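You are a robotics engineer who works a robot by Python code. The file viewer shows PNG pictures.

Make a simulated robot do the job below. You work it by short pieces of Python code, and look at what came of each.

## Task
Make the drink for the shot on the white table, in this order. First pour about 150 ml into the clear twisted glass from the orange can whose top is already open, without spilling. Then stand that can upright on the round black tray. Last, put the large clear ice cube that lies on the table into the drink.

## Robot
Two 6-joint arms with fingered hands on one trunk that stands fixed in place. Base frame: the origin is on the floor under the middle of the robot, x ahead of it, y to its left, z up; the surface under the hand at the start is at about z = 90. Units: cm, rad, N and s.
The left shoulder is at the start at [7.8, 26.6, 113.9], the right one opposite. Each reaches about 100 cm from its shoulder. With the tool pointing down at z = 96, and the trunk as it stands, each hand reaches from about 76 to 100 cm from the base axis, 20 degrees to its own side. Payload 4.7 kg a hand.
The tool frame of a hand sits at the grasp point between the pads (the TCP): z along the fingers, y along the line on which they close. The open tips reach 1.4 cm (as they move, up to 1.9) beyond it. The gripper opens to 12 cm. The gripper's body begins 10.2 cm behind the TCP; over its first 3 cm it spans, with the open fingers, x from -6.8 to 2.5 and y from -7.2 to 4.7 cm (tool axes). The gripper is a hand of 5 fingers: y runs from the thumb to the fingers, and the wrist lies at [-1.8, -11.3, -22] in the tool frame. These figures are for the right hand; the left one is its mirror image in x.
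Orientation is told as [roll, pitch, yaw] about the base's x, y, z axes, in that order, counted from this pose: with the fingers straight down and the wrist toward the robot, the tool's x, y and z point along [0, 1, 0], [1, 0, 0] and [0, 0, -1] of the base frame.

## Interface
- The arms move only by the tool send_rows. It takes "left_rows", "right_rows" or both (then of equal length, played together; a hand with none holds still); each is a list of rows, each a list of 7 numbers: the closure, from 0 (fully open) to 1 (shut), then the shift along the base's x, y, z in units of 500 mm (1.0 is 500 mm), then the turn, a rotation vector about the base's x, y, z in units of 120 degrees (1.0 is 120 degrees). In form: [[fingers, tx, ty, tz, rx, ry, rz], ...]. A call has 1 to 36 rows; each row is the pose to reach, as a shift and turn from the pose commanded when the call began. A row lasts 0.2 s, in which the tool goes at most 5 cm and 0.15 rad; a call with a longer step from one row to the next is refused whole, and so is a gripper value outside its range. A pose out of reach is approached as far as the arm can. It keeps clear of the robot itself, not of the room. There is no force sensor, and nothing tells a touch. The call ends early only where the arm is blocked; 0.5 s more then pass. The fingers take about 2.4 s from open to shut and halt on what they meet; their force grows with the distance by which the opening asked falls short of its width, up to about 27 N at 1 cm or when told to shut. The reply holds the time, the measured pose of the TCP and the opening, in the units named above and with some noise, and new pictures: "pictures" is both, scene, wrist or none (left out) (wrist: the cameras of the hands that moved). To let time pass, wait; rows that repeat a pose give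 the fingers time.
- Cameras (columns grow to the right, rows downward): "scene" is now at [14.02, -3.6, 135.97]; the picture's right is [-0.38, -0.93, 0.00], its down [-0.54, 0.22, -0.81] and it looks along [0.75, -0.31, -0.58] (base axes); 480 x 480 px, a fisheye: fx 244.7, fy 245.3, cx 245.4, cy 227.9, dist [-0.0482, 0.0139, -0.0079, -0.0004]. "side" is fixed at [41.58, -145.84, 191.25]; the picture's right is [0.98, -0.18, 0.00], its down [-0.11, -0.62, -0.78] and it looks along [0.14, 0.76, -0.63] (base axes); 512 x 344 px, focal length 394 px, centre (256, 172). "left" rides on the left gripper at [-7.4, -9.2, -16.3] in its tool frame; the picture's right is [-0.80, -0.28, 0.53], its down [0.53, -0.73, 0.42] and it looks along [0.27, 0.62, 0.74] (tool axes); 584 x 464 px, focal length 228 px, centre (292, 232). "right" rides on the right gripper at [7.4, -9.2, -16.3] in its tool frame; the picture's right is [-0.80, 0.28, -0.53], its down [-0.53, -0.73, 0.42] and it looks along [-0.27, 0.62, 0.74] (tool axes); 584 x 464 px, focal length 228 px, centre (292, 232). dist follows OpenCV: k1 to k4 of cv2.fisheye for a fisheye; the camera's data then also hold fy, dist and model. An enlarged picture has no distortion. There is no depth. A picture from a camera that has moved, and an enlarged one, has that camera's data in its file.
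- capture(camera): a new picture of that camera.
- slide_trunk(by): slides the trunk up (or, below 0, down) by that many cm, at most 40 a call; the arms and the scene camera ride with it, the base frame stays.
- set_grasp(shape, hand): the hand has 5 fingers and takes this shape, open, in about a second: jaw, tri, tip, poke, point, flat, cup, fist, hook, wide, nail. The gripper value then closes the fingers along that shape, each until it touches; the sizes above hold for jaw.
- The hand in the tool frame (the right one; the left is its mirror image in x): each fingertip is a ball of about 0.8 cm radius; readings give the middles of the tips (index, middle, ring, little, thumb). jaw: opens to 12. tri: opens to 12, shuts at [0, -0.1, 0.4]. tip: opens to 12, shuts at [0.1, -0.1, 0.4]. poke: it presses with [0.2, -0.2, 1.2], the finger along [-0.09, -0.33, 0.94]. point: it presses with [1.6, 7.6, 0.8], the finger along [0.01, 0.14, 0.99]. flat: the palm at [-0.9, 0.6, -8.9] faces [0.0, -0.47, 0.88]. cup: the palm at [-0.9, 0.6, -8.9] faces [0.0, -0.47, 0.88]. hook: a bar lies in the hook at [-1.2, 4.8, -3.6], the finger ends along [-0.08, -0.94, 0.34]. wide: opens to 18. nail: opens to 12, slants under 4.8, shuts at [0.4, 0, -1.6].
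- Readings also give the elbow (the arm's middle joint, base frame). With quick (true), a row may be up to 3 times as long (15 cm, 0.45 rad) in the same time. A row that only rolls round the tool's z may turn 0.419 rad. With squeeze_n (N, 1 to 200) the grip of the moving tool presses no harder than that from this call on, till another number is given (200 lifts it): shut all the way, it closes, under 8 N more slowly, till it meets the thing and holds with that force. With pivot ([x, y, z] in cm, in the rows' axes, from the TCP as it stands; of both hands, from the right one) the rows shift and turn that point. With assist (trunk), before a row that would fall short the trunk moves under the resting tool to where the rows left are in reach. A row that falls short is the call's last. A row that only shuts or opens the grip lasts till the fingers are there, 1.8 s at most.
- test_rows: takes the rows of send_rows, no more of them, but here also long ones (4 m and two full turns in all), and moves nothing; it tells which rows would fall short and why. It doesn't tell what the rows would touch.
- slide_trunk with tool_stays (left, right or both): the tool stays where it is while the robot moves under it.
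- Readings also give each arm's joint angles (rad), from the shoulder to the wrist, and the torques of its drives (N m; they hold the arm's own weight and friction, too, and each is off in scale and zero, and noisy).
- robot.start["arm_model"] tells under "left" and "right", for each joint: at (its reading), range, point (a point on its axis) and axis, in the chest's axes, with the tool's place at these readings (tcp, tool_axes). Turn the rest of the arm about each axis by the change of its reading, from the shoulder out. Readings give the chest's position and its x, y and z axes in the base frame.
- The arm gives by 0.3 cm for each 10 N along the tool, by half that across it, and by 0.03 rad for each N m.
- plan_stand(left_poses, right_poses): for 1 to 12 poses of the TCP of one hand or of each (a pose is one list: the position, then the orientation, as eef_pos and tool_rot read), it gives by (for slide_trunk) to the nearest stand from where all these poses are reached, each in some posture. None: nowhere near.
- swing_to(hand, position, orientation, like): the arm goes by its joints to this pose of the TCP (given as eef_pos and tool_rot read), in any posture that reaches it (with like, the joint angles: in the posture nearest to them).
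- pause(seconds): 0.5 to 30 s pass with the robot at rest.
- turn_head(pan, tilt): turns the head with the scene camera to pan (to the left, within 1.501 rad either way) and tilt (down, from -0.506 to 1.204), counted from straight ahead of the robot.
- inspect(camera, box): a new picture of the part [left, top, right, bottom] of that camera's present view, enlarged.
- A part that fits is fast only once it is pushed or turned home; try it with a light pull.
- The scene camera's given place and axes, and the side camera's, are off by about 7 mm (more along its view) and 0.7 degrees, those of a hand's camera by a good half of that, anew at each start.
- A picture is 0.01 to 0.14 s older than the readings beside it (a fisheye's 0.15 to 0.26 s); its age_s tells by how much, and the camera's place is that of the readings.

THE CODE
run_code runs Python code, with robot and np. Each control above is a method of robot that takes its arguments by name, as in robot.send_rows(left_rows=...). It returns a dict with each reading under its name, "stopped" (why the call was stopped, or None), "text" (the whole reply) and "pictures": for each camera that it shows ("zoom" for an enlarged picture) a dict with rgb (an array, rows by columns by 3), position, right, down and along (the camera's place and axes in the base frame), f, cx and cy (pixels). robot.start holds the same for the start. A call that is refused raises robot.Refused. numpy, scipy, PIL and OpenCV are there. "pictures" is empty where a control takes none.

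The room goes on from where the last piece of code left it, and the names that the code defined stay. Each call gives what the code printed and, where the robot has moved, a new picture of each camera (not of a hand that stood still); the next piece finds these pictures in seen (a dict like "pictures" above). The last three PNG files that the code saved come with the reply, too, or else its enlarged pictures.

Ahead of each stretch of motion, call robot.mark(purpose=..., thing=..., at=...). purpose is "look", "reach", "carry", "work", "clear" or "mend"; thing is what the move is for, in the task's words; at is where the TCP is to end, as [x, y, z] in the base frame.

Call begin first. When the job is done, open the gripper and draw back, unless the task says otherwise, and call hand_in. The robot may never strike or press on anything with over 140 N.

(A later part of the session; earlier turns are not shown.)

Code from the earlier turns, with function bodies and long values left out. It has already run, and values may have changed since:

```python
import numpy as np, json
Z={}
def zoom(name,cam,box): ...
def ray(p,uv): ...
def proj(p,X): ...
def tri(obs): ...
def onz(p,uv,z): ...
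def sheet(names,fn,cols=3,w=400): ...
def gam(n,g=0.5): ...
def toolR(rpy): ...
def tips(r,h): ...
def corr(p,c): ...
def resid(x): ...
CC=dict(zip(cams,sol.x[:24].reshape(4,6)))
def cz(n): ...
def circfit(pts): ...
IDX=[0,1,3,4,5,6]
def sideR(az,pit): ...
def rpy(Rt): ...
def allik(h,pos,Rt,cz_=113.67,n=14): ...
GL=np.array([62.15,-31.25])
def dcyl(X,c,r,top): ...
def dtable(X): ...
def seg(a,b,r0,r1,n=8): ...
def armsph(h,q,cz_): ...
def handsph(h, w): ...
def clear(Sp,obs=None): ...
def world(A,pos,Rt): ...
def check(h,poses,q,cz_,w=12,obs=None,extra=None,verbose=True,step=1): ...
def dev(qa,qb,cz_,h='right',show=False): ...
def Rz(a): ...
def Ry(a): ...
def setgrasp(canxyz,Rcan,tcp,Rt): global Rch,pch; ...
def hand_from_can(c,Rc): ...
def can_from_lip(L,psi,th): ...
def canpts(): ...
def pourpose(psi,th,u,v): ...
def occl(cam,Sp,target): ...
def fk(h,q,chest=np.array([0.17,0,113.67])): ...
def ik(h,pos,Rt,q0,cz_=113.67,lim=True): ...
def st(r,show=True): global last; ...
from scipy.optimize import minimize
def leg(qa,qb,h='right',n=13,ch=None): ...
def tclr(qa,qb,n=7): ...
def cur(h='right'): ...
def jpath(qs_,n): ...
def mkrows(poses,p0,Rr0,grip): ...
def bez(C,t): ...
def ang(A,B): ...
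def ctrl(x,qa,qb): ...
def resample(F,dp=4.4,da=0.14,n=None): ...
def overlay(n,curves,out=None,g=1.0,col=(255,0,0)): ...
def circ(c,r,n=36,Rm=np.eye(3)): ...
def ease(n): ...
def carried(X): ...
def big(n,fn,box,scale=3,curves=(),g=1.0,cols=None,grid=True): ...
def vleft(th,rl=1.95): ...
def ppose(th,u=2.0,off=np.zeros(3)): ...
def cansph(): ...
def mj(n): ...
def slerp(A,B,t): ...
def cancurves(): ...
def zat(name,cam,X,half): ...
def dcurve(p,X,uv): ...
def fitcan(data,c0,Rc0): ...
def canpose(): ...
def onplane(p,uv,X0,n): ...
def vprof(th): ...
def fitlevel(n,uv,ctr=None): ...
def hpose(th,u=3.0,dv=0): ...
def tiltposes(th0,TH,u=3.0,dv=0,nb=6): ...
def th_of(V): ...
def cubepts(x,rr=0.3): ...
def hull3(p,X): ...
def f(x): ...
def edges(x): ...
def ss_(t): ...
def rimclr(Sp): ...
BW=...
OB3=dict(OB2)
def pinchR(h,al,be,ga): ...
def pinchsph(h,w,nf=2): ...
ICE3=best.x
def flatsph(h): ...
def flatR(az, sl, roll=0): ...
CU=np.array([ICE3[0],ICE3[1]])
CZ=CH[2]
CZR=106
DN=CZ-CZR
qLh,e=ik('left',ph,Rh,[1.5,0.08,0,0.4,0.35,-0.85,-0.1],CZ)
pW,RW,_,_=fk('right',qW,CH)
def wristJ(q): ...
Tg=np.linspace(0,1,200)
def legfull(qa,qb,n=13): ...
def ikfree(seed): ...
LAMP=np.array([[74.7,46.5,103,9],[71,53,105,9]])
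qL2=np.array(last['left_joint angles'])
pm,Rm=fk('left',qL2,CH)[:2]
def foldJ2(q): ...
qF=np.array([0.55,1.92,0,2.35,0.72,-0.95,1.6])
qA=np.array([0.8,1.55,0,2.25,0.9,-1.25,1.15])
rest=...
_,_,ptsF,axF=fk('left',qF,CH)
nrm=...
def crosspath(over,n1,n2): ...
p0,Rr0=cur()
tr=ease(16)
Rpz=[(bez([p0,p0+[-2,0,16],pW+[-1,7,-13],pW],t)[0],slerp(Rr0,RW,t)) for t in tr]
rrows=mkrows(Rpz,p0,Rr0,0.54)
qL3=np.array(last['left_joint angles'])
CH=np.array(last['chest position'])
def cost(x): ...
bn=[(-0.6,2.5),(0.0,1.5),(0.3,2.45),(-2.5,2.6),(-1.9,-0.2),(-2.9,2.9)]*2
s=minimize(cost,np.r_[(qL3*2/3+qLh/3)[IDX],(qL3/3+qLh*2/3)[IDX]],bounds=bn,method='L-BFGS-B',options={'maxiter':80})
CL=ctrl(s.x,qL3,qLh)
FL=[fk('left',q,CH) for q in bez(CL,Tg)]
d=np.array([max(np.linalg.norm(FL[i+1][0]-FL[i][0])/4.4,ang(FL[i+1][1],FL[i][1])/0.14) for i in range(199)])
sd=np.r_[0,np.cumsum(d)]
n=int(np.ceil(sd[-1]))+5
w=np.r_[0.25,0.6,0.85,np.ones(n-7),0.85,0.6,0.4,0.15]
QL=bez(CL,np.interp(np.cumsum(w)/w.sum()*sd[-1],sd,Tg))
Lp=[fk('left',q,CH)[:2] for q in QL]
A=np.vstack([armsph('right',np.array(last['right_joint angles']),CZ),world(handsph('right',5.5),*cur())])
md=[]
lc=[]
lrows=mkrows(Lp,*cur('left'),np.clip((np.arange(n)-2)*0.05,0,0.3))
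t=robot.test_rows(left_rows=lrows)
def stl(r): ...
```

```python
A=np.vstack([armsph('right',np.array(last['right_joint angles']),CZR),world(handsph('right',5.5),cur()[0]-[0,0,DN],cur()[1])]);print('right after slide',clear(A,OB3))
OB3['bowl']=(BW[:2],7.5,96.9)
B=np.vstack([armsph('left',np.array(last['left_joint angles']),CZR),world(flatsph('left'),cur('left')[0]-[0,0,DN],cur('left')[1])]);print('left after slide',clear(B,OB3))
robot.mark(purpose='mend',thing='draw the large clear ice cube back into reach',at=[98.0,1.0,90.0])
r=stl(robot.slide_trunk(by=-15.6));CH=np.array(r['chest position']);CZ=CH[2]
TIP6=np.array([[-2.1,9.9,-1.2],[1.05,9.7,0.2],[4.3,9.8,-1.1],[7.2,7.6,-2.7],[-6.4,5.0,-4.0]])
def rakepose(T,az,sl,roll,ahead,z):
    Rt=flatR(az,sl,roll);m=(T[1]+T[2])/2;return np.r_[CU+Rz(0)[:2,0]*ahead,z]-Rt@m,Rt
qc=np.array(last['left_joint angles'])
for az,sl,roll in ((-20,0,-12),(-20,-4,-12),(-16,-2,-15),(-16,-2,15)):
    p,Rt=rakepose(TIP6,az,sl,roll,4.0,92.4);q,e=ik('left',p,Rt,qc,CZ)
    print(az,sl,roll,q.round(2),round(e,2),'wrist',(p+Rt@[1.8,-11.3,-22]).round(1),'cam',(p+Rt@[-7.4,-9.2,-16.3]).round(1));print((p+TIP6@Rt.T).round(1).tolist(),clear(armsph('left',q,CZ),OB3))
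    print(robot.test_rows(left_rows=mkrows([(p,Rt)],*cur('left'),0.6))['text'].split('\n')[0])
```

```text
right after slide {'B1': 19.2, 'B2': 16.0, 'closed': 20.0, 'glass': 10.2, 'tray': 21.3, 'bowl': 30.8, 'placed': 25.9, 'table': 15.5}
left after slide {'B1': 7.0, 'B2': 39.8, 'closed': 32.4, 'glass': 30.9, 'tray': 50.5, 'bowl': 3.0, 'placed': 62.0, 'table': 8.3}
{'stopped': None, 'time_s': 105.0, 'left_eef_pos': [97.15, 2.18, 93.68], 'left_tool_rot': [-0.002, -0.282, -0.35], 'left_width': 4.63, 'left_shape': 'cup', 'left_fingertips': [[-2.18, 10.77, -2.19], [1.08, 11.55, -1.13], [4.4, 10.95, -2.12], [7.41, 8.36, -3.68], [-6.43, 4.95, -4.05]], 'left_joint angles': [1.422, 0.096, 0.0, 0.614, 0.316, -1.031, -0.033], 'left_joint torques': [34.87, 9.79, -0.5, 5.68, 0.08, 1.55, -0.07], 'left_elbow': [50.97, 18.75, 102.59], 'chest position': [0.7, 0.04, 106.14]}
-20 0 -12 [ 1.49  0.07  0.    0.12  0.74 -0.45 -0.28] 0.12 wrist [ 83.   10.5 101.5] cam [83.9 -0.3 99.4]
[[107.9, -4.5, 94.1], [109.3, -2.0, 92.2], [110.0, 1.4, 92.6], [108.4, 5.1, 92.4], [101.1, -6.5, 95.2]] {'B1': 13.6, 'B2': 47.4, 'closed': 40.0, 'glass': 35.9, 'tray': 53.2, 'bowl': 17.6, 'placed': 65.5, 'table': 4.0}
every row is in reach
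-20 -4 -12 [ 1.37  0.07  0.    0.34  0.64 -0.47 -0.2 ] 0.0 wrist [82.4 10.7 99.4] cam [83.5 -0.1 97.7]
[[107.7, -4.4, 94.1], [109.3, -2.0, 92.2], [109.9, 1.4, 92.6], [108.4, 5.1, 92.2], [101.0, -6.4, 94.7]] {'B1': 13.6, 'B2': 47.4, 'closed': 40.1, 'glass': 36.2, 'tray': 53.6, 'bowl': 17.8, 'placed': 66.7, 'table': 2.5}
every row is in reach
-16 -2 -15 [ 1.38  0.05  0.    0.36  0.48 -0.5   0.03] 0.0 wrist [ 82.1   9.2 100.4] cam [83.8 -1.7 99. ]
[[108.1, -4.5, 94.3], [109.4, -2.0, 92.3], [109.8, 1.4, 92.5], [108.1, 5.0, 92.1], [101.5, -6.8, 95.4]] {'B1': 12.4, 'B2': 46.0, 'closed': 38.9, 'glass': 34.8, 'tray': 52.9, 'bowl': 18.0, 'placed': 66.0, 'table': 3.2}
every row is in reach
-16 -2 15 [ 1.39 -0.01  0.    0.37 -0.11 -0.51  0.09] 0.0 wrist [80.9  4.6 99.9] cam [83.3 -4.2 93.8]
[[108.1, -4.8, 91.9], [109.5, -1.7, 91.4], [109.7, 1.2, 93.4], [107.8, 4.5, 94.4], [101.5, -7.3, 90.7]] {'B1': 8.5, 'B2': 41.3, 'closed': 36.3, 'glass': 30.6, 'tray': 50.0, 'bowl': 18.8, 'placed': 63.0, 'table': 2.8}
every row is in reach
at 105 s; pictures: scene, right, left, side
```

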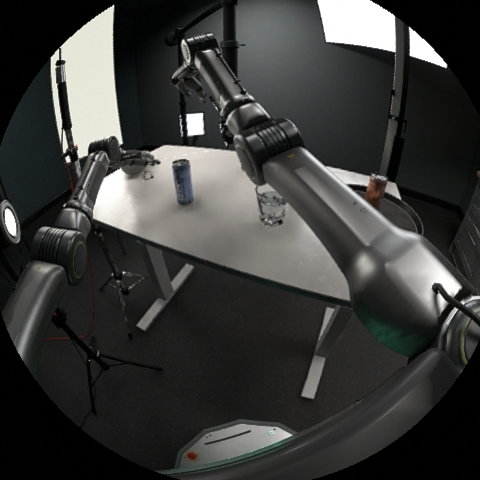

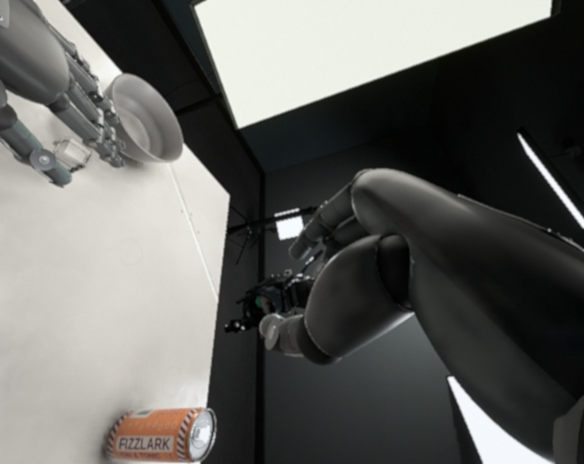

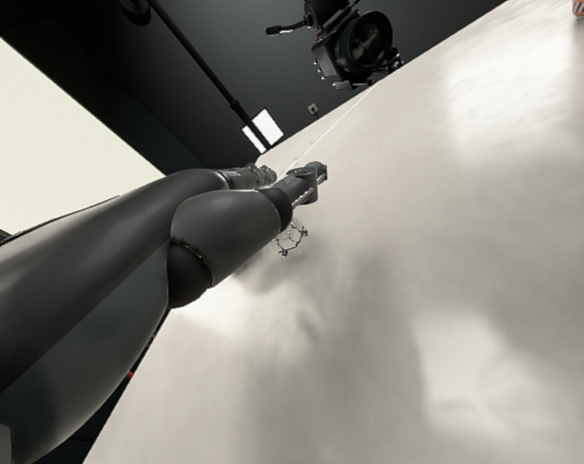

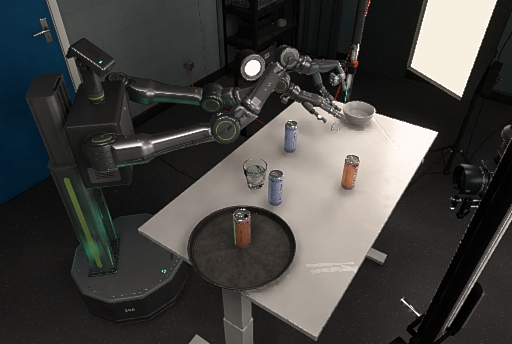

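```python
p,Rt=rakepose(TIP6,-18,-1,-13,3.8,95.5);pl,Rl=cur('left')
tt=ease(8);Lp=[(pl+(p-pl)*t,slerp(Rl,Rt,t)) for t in tt]
r=stl(robot.send_rows(left_rows=mkrows(Lp,pl,Rl,np.minimum(0.6,0.3+0.06*np.arange(1,9)))));print(p,tips(last,'left'))
X=np.r_[CU,93.5]
zat('side_m','side',X,22);zat('right_m','right',X,45);zat('scene_m','scene',X,22);zat('left_m','left',X,55)
sheet([overlay(n,[tips(last,'left'),edges(ICE3)[::4]],g=0.7) for n in('side_m','right_m','scene_m','left_m')],'a.png',2)
```

```text
{'stopped': None, 'time_s': 107.1, 'left_eef_pos': [100.35, -1.39, 90.8], 'left_tool_rot': [-0.255, -0.493, -0.194], 'left_width': 2.83, 'left_shape': 'cup', 'left_fingertips': [[-1.93, 9.65, -1.3], [1.11, 10.57, -0.3], [4.22, 9.7, -1.2], [7.24, 7.4, -2.96], [-6.36, 4.82, -4.06]], 'left_joint angles': [1.358, 0.068, 0.0, 0.531, 0.431, -0.66, 0.052], 'left_joint torques': [35.79, 8.55, -0.06, 6.86, 0.27, 1.7, -0.14], 'left_elbow': [50.31, 18.63, 99.62], "left joints allow a turn about the tool's z of": [0.0, -0.698], 'chest position': [0.73, 0.04, 106.13]}
[100.353  -1.268  91.094] [[107.584  -4.38   96.904]
 [109.703  -2.056  95.812]
 [109.535   1.275  95.476]
 [107.759   5.055  95.217]
 [100.958  -6.738  97.955]]
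side_m (344, 512, 3) 3084.1 -365.5 555.1
right_m (464, 584, 3) 1165.8 1383.2 652.1
scene_m (480, 480, 3) 1790.6 1042.8 706.8
left_m (464, 584, 3) 956.1 420.1 190.0
at 107 s; pictures: scene, left, side, a.png
```

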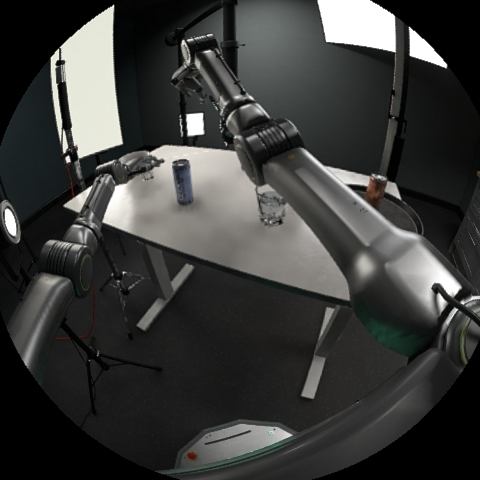

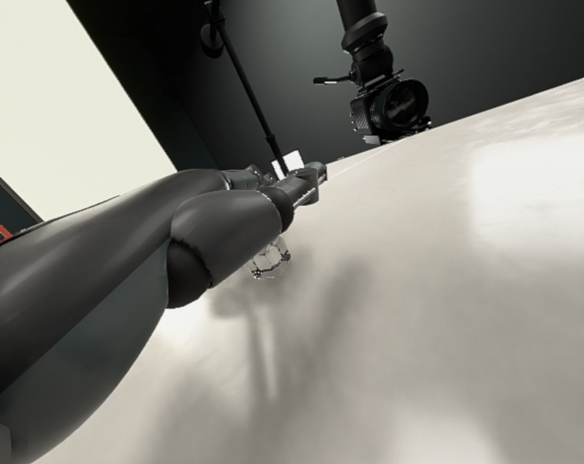

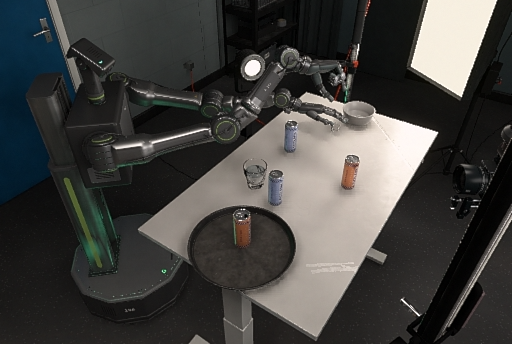

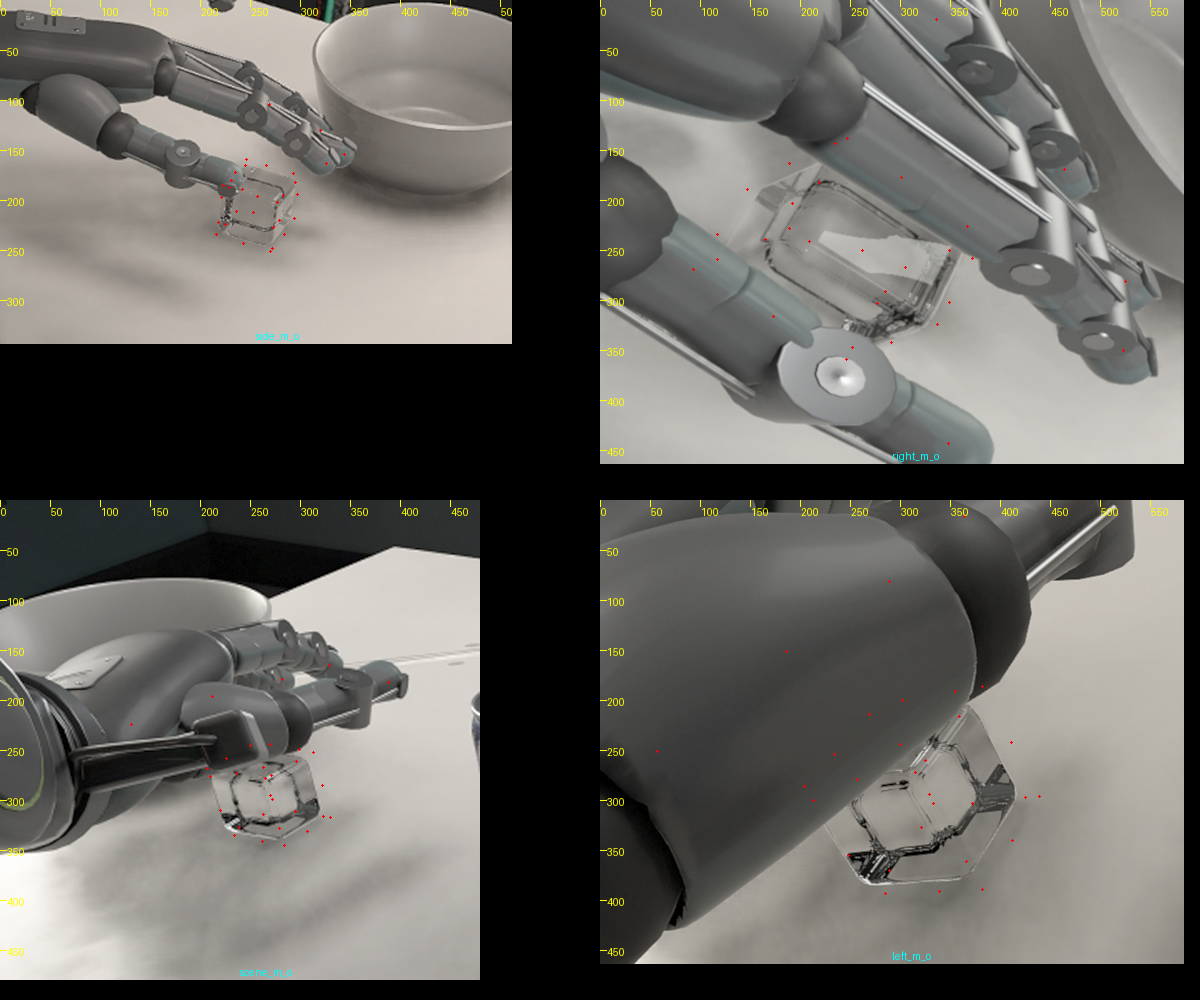

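```python
pl,Rl=cur('left');dv=Rz(172)[:,0]
dn=[0.1,0.35,0.7,1.05,1.35,1.55,1.65]+[1.65]*12
pu=[0]*6+list(np.cumsum([0.1,0.2,0.3,0.4,0.45,0.5,0.5,0.5,0.5,0.5,0.45,0.35,0.2]))
Lp=[(pl+dv*a-[0,0,b],Rl) for a,b in zip(pu,dn)]
qc=np.array(last['left_joint angles'])
for a in (0,5,10,15,19):
    q,e=ik('left',pl+dv*a-[0,0,1.65],Rl,qc,CZ);print(a,q.round(2),clear(armsph('left',q,CZ),OB3),(pl+dv*a-[0,0,1.65]+Rl@[-7.4,-9.2,-16.3]).round(1))
r=stl(robot.send_rows(left_rows=mkrows(Lp,pl,Rl,np.minimum(0.9,0.6+0.075*np.arange(1,20)))));print(tips(last,'left'))
X=np.r_[CU+dv[:2]*3.5,93]
zat('side_m','side',X,24);zat('right_m','right',X,50);zat('scene_m','scene',X,22);zat('left_m','left',X,65)
sheet([overlay(n,[tips(last,'left')],g=0.7) for n in('side_m','right_m','scene_m','left_m')],'a.png',2)
```

```text
0 [ 1.39  0.06  0.    0.38  0.49 -0.56 -0.02] {'B1': 12.8, 'B2': 46.4, 'closed': 39.3, 'glass': 35.3, 'tray': 53.3, 'bowl': 18.0, 'placed': 66.3, 'table': 4.8} [ 83.6  -1.2 100.3]
5 [ 1.15  0.04  0.    0.93  0.3  -0.86  0.15] {'B1': 12.0, 'B2': 45.4, 'closed': 41.1, 'glass': 34.8, 'tray': 54.4, 'bowl': 23.0, 'placed': 67.2, 'table': 4.8} [ 78.7  -0.5 100.3]
10 [ 1.02  0.01  0.    1.23  0.24 -1.03  0.18] {'B1': 12.6, 'B2': 44.7, 'closed': 43.3, 'glass': 33.8, 'tray': 53.3, 'bowl': 28.0, 'placed': 66.2, 'table': 4.8} [ 73.7   0.2 100.3]
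15 [ 0.92 -0.02  0.    1.46  0.2  -1.17  0.19] {'B1': 14.3, 'B2': 44.6, 'closed': 45.9, 'glass': 32.9, 'tray': 52.3, 'bowl': 32.9, 'placed': 65.3, 'table': 4.8} [ 68.8   0.9 100.3]
19 [ 0.85 -0.05  0.    1.63  0.18 -1.27  0.19] {'B1': 16.4, 'B2': 44.8, 'closed': 48.2, 'glass': 32.5, 'tray': 51.8, 'bowl': 36.9, 'placed': 64.8, 'table': 5.2} [ 64.8   1.4 100.3]
{'stopped': None, 'time_s': 112.0, 'left_eef_pos': [95.46, -0.65, 89.13], 'left_tool_rot': [-0.254, -0.494, -0.195], 'left_width': 0.64, 'left_shape': 'cup', 'left_fingertips': [[-1.68, 7.4, -0.2], [1.17, 8.19, 0.67], [4.04, 7.53, -0.02], [6.65, 5.56, -2.08], [-6.44, 4.8, -4.19]], 'left_joint angles': [1.14, 0.037, 0.0, 0.979, 0.298, -0.883, 0.154], 'left_joint torques': [33.58, 7.06, -0.39, 6.46, 0.16, 1.67, -0.25], 'left_elbow': [47.57, 19.82, 90.3], "left joints allow a turn about the tool's z of": [0.698, -1.222], 'chest position': [0.7, 0.05, 106.13]}
[[101.26   -3.402  93.181]
 [103.159  -1.188  92.183]
 [103.186   1.815  91.824]
 [101.452   5.26   92.068]
 [ 95.963  -6.03   96.401]]
side_m (344, 512, 3) 2805.2 -256.0 506.2
right_m (464, 584, 3) 1055.9 1354.9 640.3
scene_m (480, 480, 3) 1790.6 1048.3 664.8
left_m (464, 584, 3) 810.4 416.6 253.4
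at 112 s; pictures: scene, left, side, a.png
```

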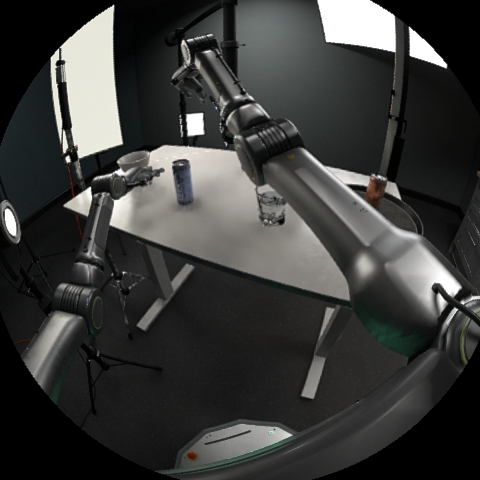

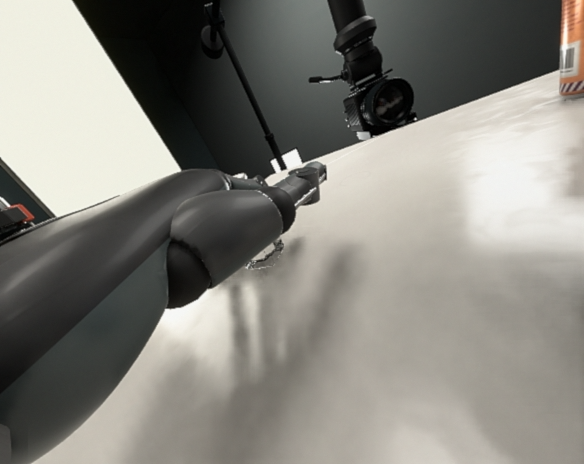

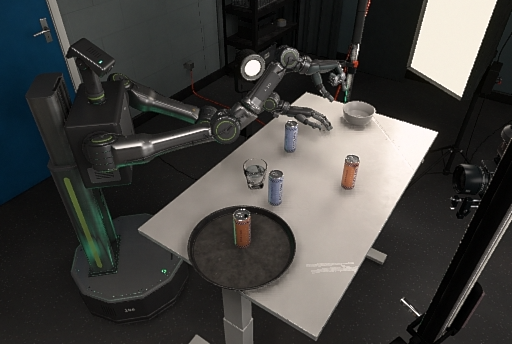

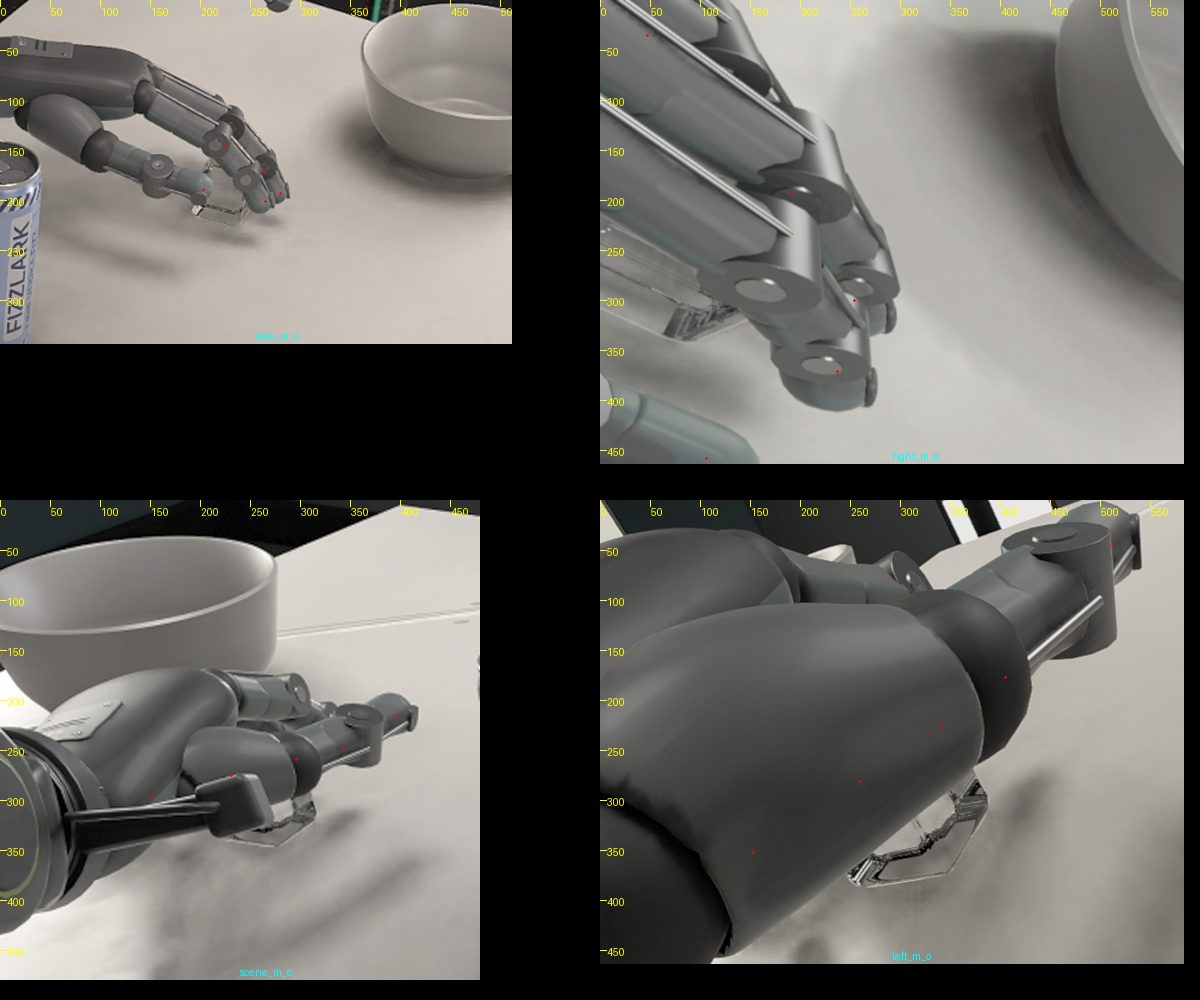

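```python
pl,Rl=cur('left');dv=Rz(168)[:,0];cc=np.array([100.8,0.3,91.7])
n=26;w=np.r_[0.2,0.45,0.7,0.9,np.ones(n-10),0.9,0.75,0.6,0.45,0.3,0.15];tt=np.cumsum(w)/w.sum()
Lp=[(cc+dv*15*t+Rz(-12*t)@(pl-cc),Rz(-12*t)@Rl) for t in tt]
qc=np.array(last['left_joint angles']);TP=np.array(last['left_fingertips'])
for p,Rt in Lp[::5]:
    qc,e=ik('left',p,Rt,qc,CZ);Sp=np.c_[np.vstack([TP,[[-7.4,-9.2,-16.3]]])@Rt.T+p,[1,1,1,1,1.5,2.3]];print(qc.round(2),min(clear(armsph('left',qc,CZ),OB3).values()),clear(Sp,OB3)['B1'])
r=stl(robot.send_rows(left_rows=mkrows(Lp,pl,Rl,0.9)));print(tips(last,'left'))
X=cc+dv*15
zat('side_m','side',X,24);zat('scene_m','scene',X,24);zat('left_m','left',X,65)
sheet([overlay(n,[tips(last,'left'),X[None]],g=0.7) for n in('side_m','scene_m','left_m')],'a.png',2)
```

```text
[ 1.15  0.04  0.    0.94  0.31 -0.86  0.14] 4.8 6.2
[ 1.07  0.04  0.    1.1   0.34 -0.96  0.11] 4.8 8.5
[ 1.    0.05  0.    1.28  0.38 -1.06  0.08] 4.8 6.5
[ 0.93  0.06  0.    1.42  0.43 -1.15  0.06] 4.8 5.0
[ 0.87  0.08  0.    1.55  0.49 -1.23  0.04] 5.5 4.9
[ 0.85  0.09  0.    1.6   0.51 -1.26  0.04] 6.2 5.4
{'stopped': None, 'time_s': 117.4, 'left_eef_pos': [80.69, 3.66, 89.28], 'left_tool_rot': [-0.259, -0.498, -0.402], 'left_width': 0.64, 'left_shape': 'cup', 'left_fingertips': [[-1.68, 7.4, -0.2], [1.17, 8.19, 0.67], [4.04, 7.53, -0.02], [6.65, 5.56, -2.08], [-6.44, 4.8, -4.19]], 'left_joint angles': [0.845, 0.091, 0.0, 1.634, 0.515, -1.279, 0.051], 'left_joint torques': [28.34, 4.07, -0.38, 4.64, 0.25, 1.63, -0.12], 'left_elbow': [41.94, 25.47, 80.08], "left joints allow a turn about the tool's z of": [2.269, -1.745], 'chest position': [0.66, 0.08, 106.13]}
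[[85.783 -0.214 93.363]
 [88.103  1.551 92.36 ]
 [88.754  4.481 91.985]
 [87.774  8.212 92.206]
 [80.05  -1.666 96.58 ]]
side_m (344, 512, 3) 2827.1 -5.6 494.5
scene_m (480, 480, 3) 1790.6 1103.3 472.3
left_m (464, 584, 3) 812.2 393.7 196.3
at 117 s; pictures: scene, left, side, a.png
```

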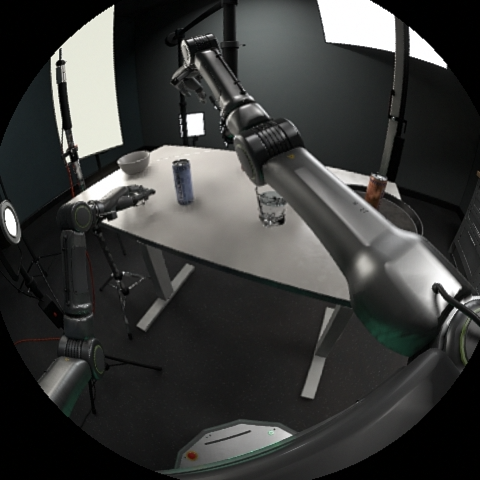

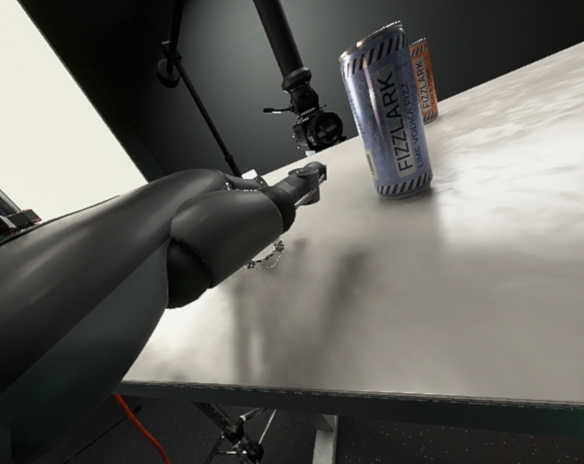

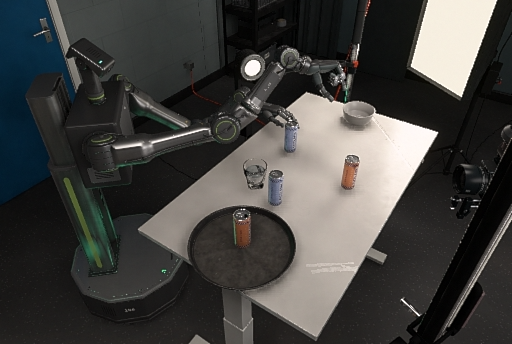

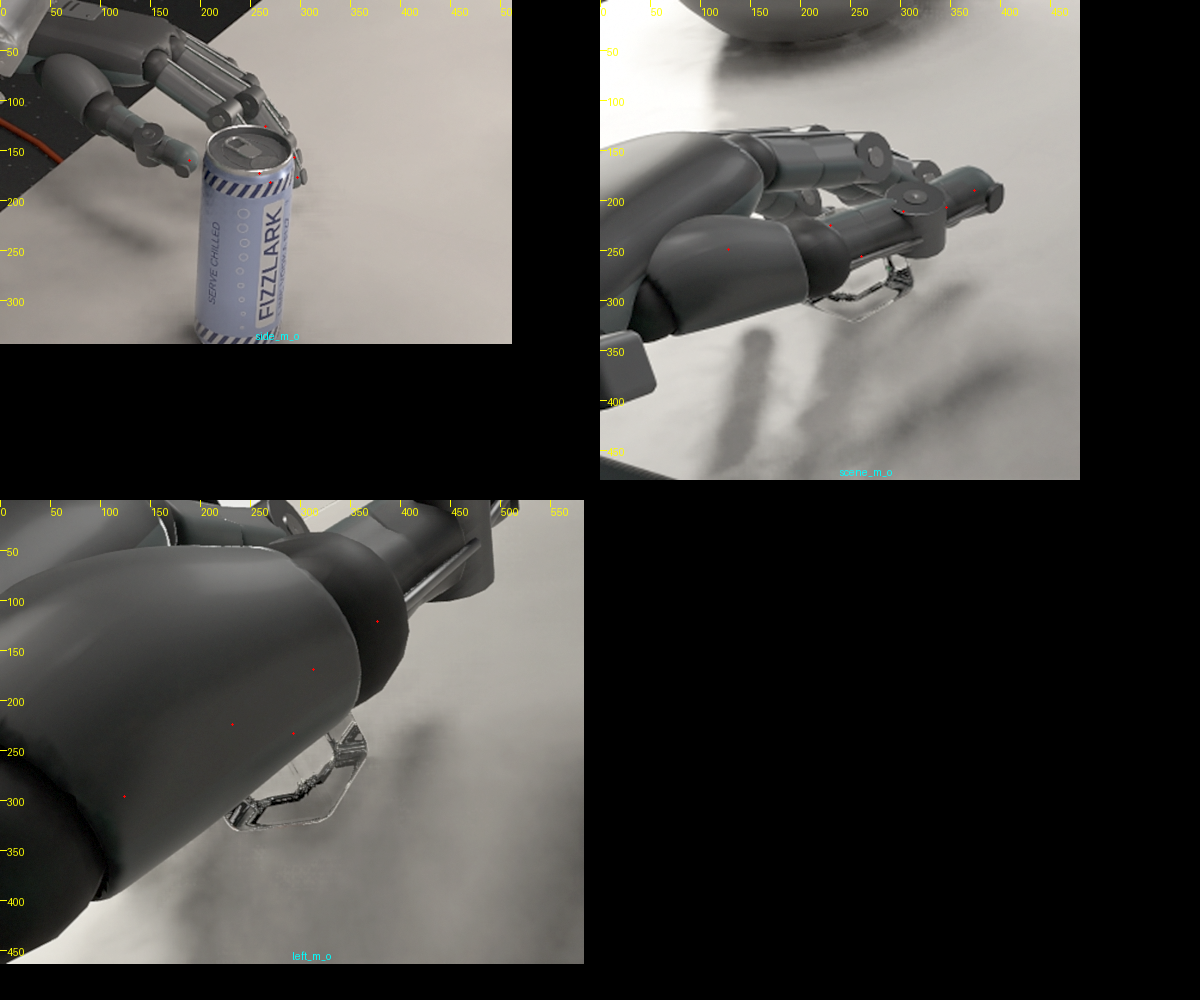

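```python
pl,Rl=cur('left');qc=np.array(last['left_joint angles'])
PK=np.array([54,27,108.]);Rk=flatR(-12,8,-5)
Cb=[pl,pl+Rz(-12)[:,0]*3.5+[0,0,7],pl+[-4,8,22],PK]
n=20;w=np.r_[0.08,0.15,0.3,0.5,0.75,np.ones(n-9),0.85,0.6,0.4,0.15];tt=np.cumsum(w)/w.sum()
Lp=[(bez(Cb,t)[0],slerp(Rl,Rk,ss_((t-0.2)/0.8))) for t in tt]
for p,Rt in Lp[::2]+Lp[-1:]:
    qc,e=ik('left',p,Rt,qc,CZ);B=np.vstack([armsph('left',qc,CZ),world(flatsph('left'),p,Rt)])
    print(p.round(1),qc.round(2),round(e,2),min(clear(B,OB3).values()),round((np.linalg.norm(B[:,None,:3]-LAMP[None,:,:3],axis=2)-9-B[:,3:]).min(),1))
lrows=mkrows(Lp,pl,Rl,np.clip(0.9-0.06*np.maximum(0,np.arange(n)-3),0,1))
t=robot.test_rows(left_rows=lrows);print(t['text'].split('\n')[0])
qr=np.array(last['right_joint angles'])
for c_ in (106,115,125,135):
    qr,e=ik('right',*cur(),qr,c_);print(c_,qr.round(2),round(e,2))
for c_ in (130,135,140):
    Rt=pinchR('right',35,10,3);print(c_,'pinch',end=' ');check('right',[(np.array([86,3.4,92.6]),Rt)],[1.1,-0.1,0,0.7,0,-1,0],c_,w=5.5,obs=OB3)
    for al,be in ((35,10),(10,10),(10,25),(-20,10)):
        Rt=pinchR('right',al,be,3);q,e=ik('right',np.r_[GL,99.6],Rt,[0.5,0.3,0,1.9,0,-1.7,0],c_);print('   glass',al,be,q.round(2),round(e,2),min(clear(armsph('right',q,c_),OB3).values()))
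```

```text
[80.7  3.6 89.4] [ 0.85  0.09  0.    1.61  0.52 -1.26  0.04] 0.0 5.0 16.0
[81.   3.6 90.1] [ 0.86  0.1   0.    1.6   0.52 -1.27  0.05] 0.0 5.7 15.9
[81.4  3.8 92.1] [ 0.9   0.12  0.    1.59  0.53 -1.29  0.07] 0.0 7.8 15.6
[81.1  4.9 95.8] [ 0.95  0.16  0.    1.61  0.56 -1.35  0.12] 0.0 10.4 14.7
[79.5  7.  99.6] [ 1.    0.21  0.    1.69  0.55 -1.46  0.2 ] 0.0 13.0 14.3
[ 76.4  10.  103.2] [ 1.04  0.27  0.    1.8   0.54 -1.63  0.3 ] 0.0 16.2 14.2
[ 72.   13.8 106.1] [ 1.07  0.35  0.    1.95  0.56 -1.83  0.42] 0.0 20.6 13.3
[ 66.   18.5 108. ] [ 1.09  0.48  0.    2.12  0.68 -2.01  0.57] 0.13 23.9 12.9
[ 59.   23.5 108.4] [ 1.07  0.71  0.    2.31  0.94 -2.01  0.81] 2.14 26.7 12.6
[ 54.7  26.5 108.1] [ 1.03  0.91  0.    2.41  1.13 -1.98  0.96] 0.0 28.9 11.7
[ 54.  27. 108.] [ 1.01  0.95  0.    2.43  1.15 -1.95  0.98] 0.0 29.3 11.7
left hand would fall short: row 16, 17, 18 (row 16: joint 5 at its end (1 is at the shoulder); short by 4.2 cm and 0.035 rad; another posture of the arm reaches the last pose; with assist the robot looks for a place from which the rows are in reach)
106 [ 1.64  0.3   0.    0.77  0.1  -1.29 -0.45] 0.0
115 [ 1.44  0.26  0.    0.98  0.06 -1.3  -0.42] 0.0
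125 [ 1.26  0.21  0.    1.09  0.   -1.23 -0.41] 0.0
135 [ 1.11  0.15  0.    1.12 -0.05 -1.11 -0.4 ] 0.0
130 pinch 0 [86.   3.4 92.6] [ 1.06 -0.13  0.    0.79  0.09 -1.06 -0.29] 0.0 {'B1': 5.7, 'B2': 25.5, 'closed': 35.9, 'glass': 14.6, 'tray': 26.7, 'bowl': 17.4, 'placed': 35.5, 'table': 0.5}
min {'B1': 5.7, 'B2': 25.5, 'closed': 35.9, 'glass': 14.6, 'tray': 26.7, 'bowl': 17.4, 'placed': 35.5, 'table': 0.5} max dq None
   glass 35 10 [ 0.45  0.53  0.    2.06  0.72 -1.67 -0.19] 0.0 1.1
   glass 10 10 [ 0.47  0.37  0.    2.14  0.28 -1.85  0.05] 0.0 -1.1
   glass 10 25 [ 0.46  0.17  0.    2.17 -0.12 -1.86 -0.29] 0.0 -1.9
   glass -20 10 [ 0.52  0.16  0.    2.1  -0.28 -2.01  0.22] 0.0 -1.0
135 pinch 0 [86.   3.4 92.6] [ 1.05 -0.13  0.    0.65  0.09 -0.92 -0.3 ] 0.0 {'B1': 5.7, 'B2': 27.2, 'closed': 35.9, 'glass': 17.1, 'tray': 29.6, 'bowl': 17.4, 'placed': 36.7, 'table': 0.5}
min {'B1': 5.7, 'B2': 27.2, 'closed': 35.9, 'glass': 17.1, 'tray': 29.6, 'bowl': 17.4, 'placed': 36.7, 'table': 0.5} max dq None
   glass 35 10 [ 0.37  0.48  0.    2.02  0.65 -1.59 -0.28] 0.0 3.6
   glass 10 10 [ 0.38  0.32  0.    2.09  0.22 -1.73 -0.01] 0.0 1.7
   glass 10 25 [ 0.37  0.12  0.    2.11 -0.16 -1.71 -0.3 ] 0.0 1.7
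   glass -20 10 [ 0.43  0.12  0.    2.05 -0.3  -1.87  0.22] 0.0 2.3
140 pinch 0 [86.   3.4 92.6] [ 1.1  -0.13  0.    0.4   0.12 -0.71 -0.32] 0.0 {'B1': 5.7, 'B2': 29.8, 'closed': 35.9, 'glass': 20.2, 'tray': 34.6, 'bowl': 17.4, 'placed': 39.5, 'table': 0.5}
min {'B1': 5.7, 'B2': 29.8, 'closed': 35.9, 'glass': 20.2, 'tray': 34.6, 'bowl': 17.4, 'placed': 39.5, 'table': 0.5} max dq None
   glass 35 10 [ 0.31  0.42  0.    1.95  0.6  -1.49 -0.36] 0.0 6.6
   glass 10 10 [ 0.31  0.27  0.    2.02  0.18 -1.59 -0.06] 0.0 5.9
   glass 10 25 [ 0.29  0.09  0.    2.04 -0.18 -1.56 -0.31] 0.0 6.2
   glass -20 10 [ 0.36  0.08  0.    1.98 -0.32 -1.72  0.24] 0.0 6.4
at 117 s; pictures: scene, side
```

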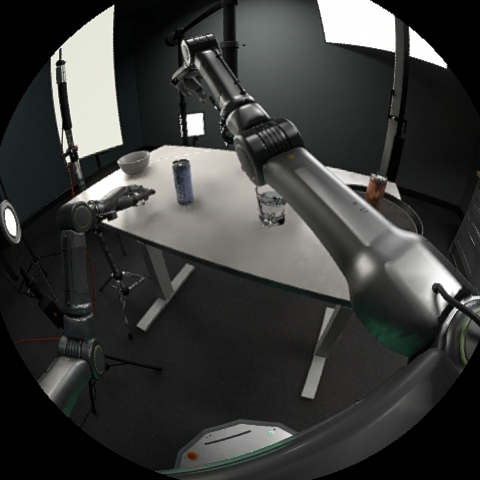

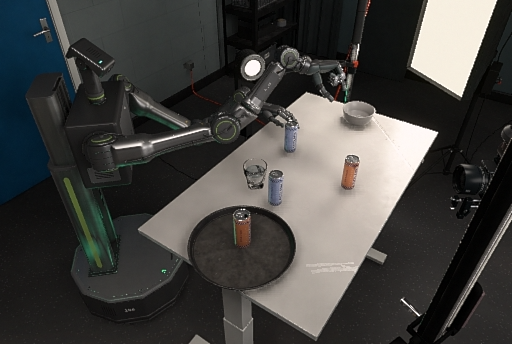

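```python
qc=np.array(last['left_joint angles'])
PK=np.array([60,27,110.]);Rk=flatR(-8,-20,-5)
Cb=[pl,pl+Rz(-12)[:,0]*3.5+[0,0,7],pl+[-3,7,20],PK]
Lp=[(bez(Cb,t)[0],slerp(Rl,Rk,ss_((t-0.2)/0.8))) for t in tt];ok=True
for p,Rt in Lp[::2]+Lp[-1:]:
    qc,e=ik('left',p,Rt,qc,CZ);B=np.vstack([armsph('left',qc,CZ),world(flatsph('left'),p,Rt)])
    a,b=min(clear(B,OB3).values()),round((np.linalg.norm(B[:,None,:3]-LAMP[None,:,:3],axis=2)-9-B[:,3:]).min(),1);ok&=(a>4 and b>6 and e<0.05)
print(qc,a,b,ok)
lrows=mkrows(Lp,pl,Rl,np.clip(0.9-0.06*np.maximum(0,np.arange(n)-3),0,1))
t=robot.test_rows(left_rows=lrows);print(t['text'].split('\n')[0])
if ok and 'short' not in t['text']:
    robot.mark(purpose='clear',thing='large clear ice cube',at=[float(v) for v in PK])
    r=stl(robot.send_rows(left_rows=lrows))
    zat('scene_n0','scene',np.array([86,3.4,91.6]),16)
    robot.mark(purpose='reach',thing='large clear ice cube',at=[86.0,3.4,92.7])
    r=st(robot.slide_trunk(by=float(138-CZ),tool_stays='right'));CH=np.array(r['chest position']);CZ=CH[2]
    X=np.array([86,3.4,91.6]);zat('scene_n','scene',X,16);zat('right_n','right',X,30) if 0<proj(corr(robot.capture(camera='right')['pictures']['right'],CC['right']),X)[0][0]<584 else None
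    zat('side_n','side',X,16)
    sheet([overlay(k,[X[None]]) for k in ('scene_n0','scene_n','side_n','right_n') if k in Z],'a.png',2)
```

```text
[ 0.794  0.842  0.     2.513  0.566 -1.61   0.826] 33.8 13.4 False
left hand would fall short: row 20 (row 20: joint 3 at its end (1 is at the shoulder); short by 0.8 cm and 0.0 rad; the last pose is in reach with the trunk moved by -5.0 cm; with assist the robot looks for a place from which the rows are in reach)
at 117 s; pictures: scene, side
```

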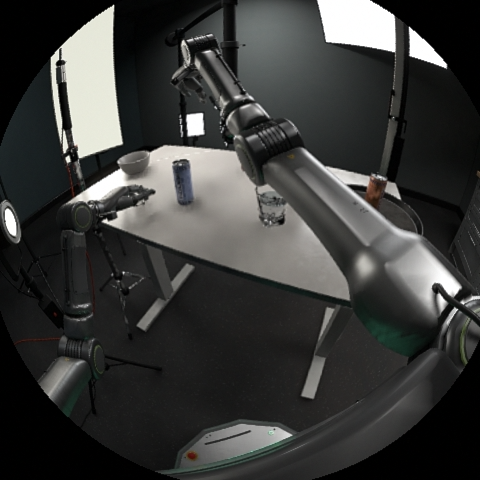

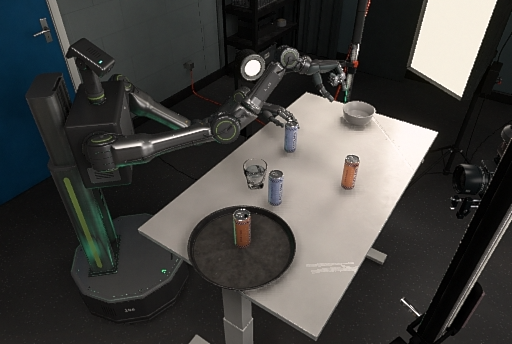

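```python
qc=np.array(last['left_joint angles'])
PK=np.array([66,24,110.]);Rk=flatR(-8,-14,-5)
Cb=[pl,pl+Rz(-12)[:,0]*3.5+[0,0,7],pl+[-2,7,19],PK]
Lp=[(bez(Cb,t)[0],slerp(Rl,Rk,ss_((t-0.2)/0.8))) for t in tt];ok=True
for p,Rt in Lp[::2]+Lp[-1:]:
    qc,e=ik('left',p,Rt,qc,CZ);B=np.vstack([armsph('left',qc,CZ),world(flatsph('left'),p,Rt)])
    a,b=min(clear(B,OB3).values()),round((np.linalg.norm(B[:,None,:3]-LAMP[None,:,:3],axis=2)-9-B[:,3:]).min(),1);ok&=(a>4 and b>6 and e<0.05)
print(qc,a,b,ok)
lrows=mkrows(Lp,pl,Rl,np.clip(0.9-0.06*np.maximum(0,np.arange(n)-3),0,1))
t=robot.test_rows(left_rows=lrows);print(t['text'].split('\n')[0])
if ok and 'short' not in t['text']:
    robot.mark(purpose='clear',thing='large clear ice cube',at=[float(v) for v in PK])
    r=stl(robot.send_rows(left_rows=lrows))
    X=np.array([86,3.4,91.6]);zat('scene_n0','scene',X,16)
    robot.mark(purpose='reach',thing='large clear ice cube',at=[86.0,3.4,92.7])
    r=st(robot.slide_trunk(by=float(138-CZ),tool_stays='right'));CH=np.array(r['chest position']);CZ=CH[2]
    zat('scene_n','scene',X,16);zat('side_n','side',X,16)
    sheet([overlay(k,[X[None]]) for k in ('scene_n0','scene_n','side_n')],'a.png',2)
```

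```text
[ 0.914  0.615  0.     2.331  0.497 -1.722  0.613] 30.1 13.2 True
every row is in reach
{'stopped': None, 'time_s': 122.5, 'left_eef_pos': [66.07, 23.98, 109.99], 'left_tool_rot': [-0.113, -0.728, -0.082], 'left_width': 5.91, 'left_shape': 'cup', 'left_fingertips': [[-2.29, 11.83, -3.43], [1.08, 13.0, -2.78], [4.57, 12.01, -3.32], [7.71, 9.04, -4.68], [-6.44, 4.8, -4.19]], 'left_joint angles': [0.925, 0.618, 0.0, 2.347, 0.499, -1.749, 0.625], 'left_joint torques': [24.89, 10.44, -0.12, -0.79, -1.64, 1.46, -0.15], 'left_elbow': [43.34, 45.58, 90.15], "left joints allow a turn about the tool's z of": [2.094, -0.349], 'chest position': [0.53, 0.11, 106.13]}
scene_n0 (480, 480, 3) 1790.6 1092.3 457.8
{'stopped': None, 'time_s': 127.8, 'right_eef_pos': [95.75, -19.72, 120.11], 'right_tool_rot': [-0.652, -0.279, 0.53], 'right_width': 5.5, 'right_fingertips': [[-0.02, 3.57, 0.49], [-1.08, -0.41, -5.61], [-3.01, -0.8, -6.61], [-4.23, -0.92, -7.39], [0.06, -3.72, 0.31]], 'right_joint angles': [1.059, 0.14, 0.0, 1.152, -0.075, -1.089, -0.396], 'right_joint torques': [29.88, 7.84, 0.09, 8.06, -0.27, 2.33, 0.12], 'right_elbow': [47.4, -25.16, 119.99], 'chest position': [0.82, 0.06, 137.87]}
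scene_n (480, 480, 3) 1790.6 919.3 -100.2
side_n (344, 512, 3) 4207.8 -128.0 652.0
at 128 s; pictures: scene, left, side, a.png
```

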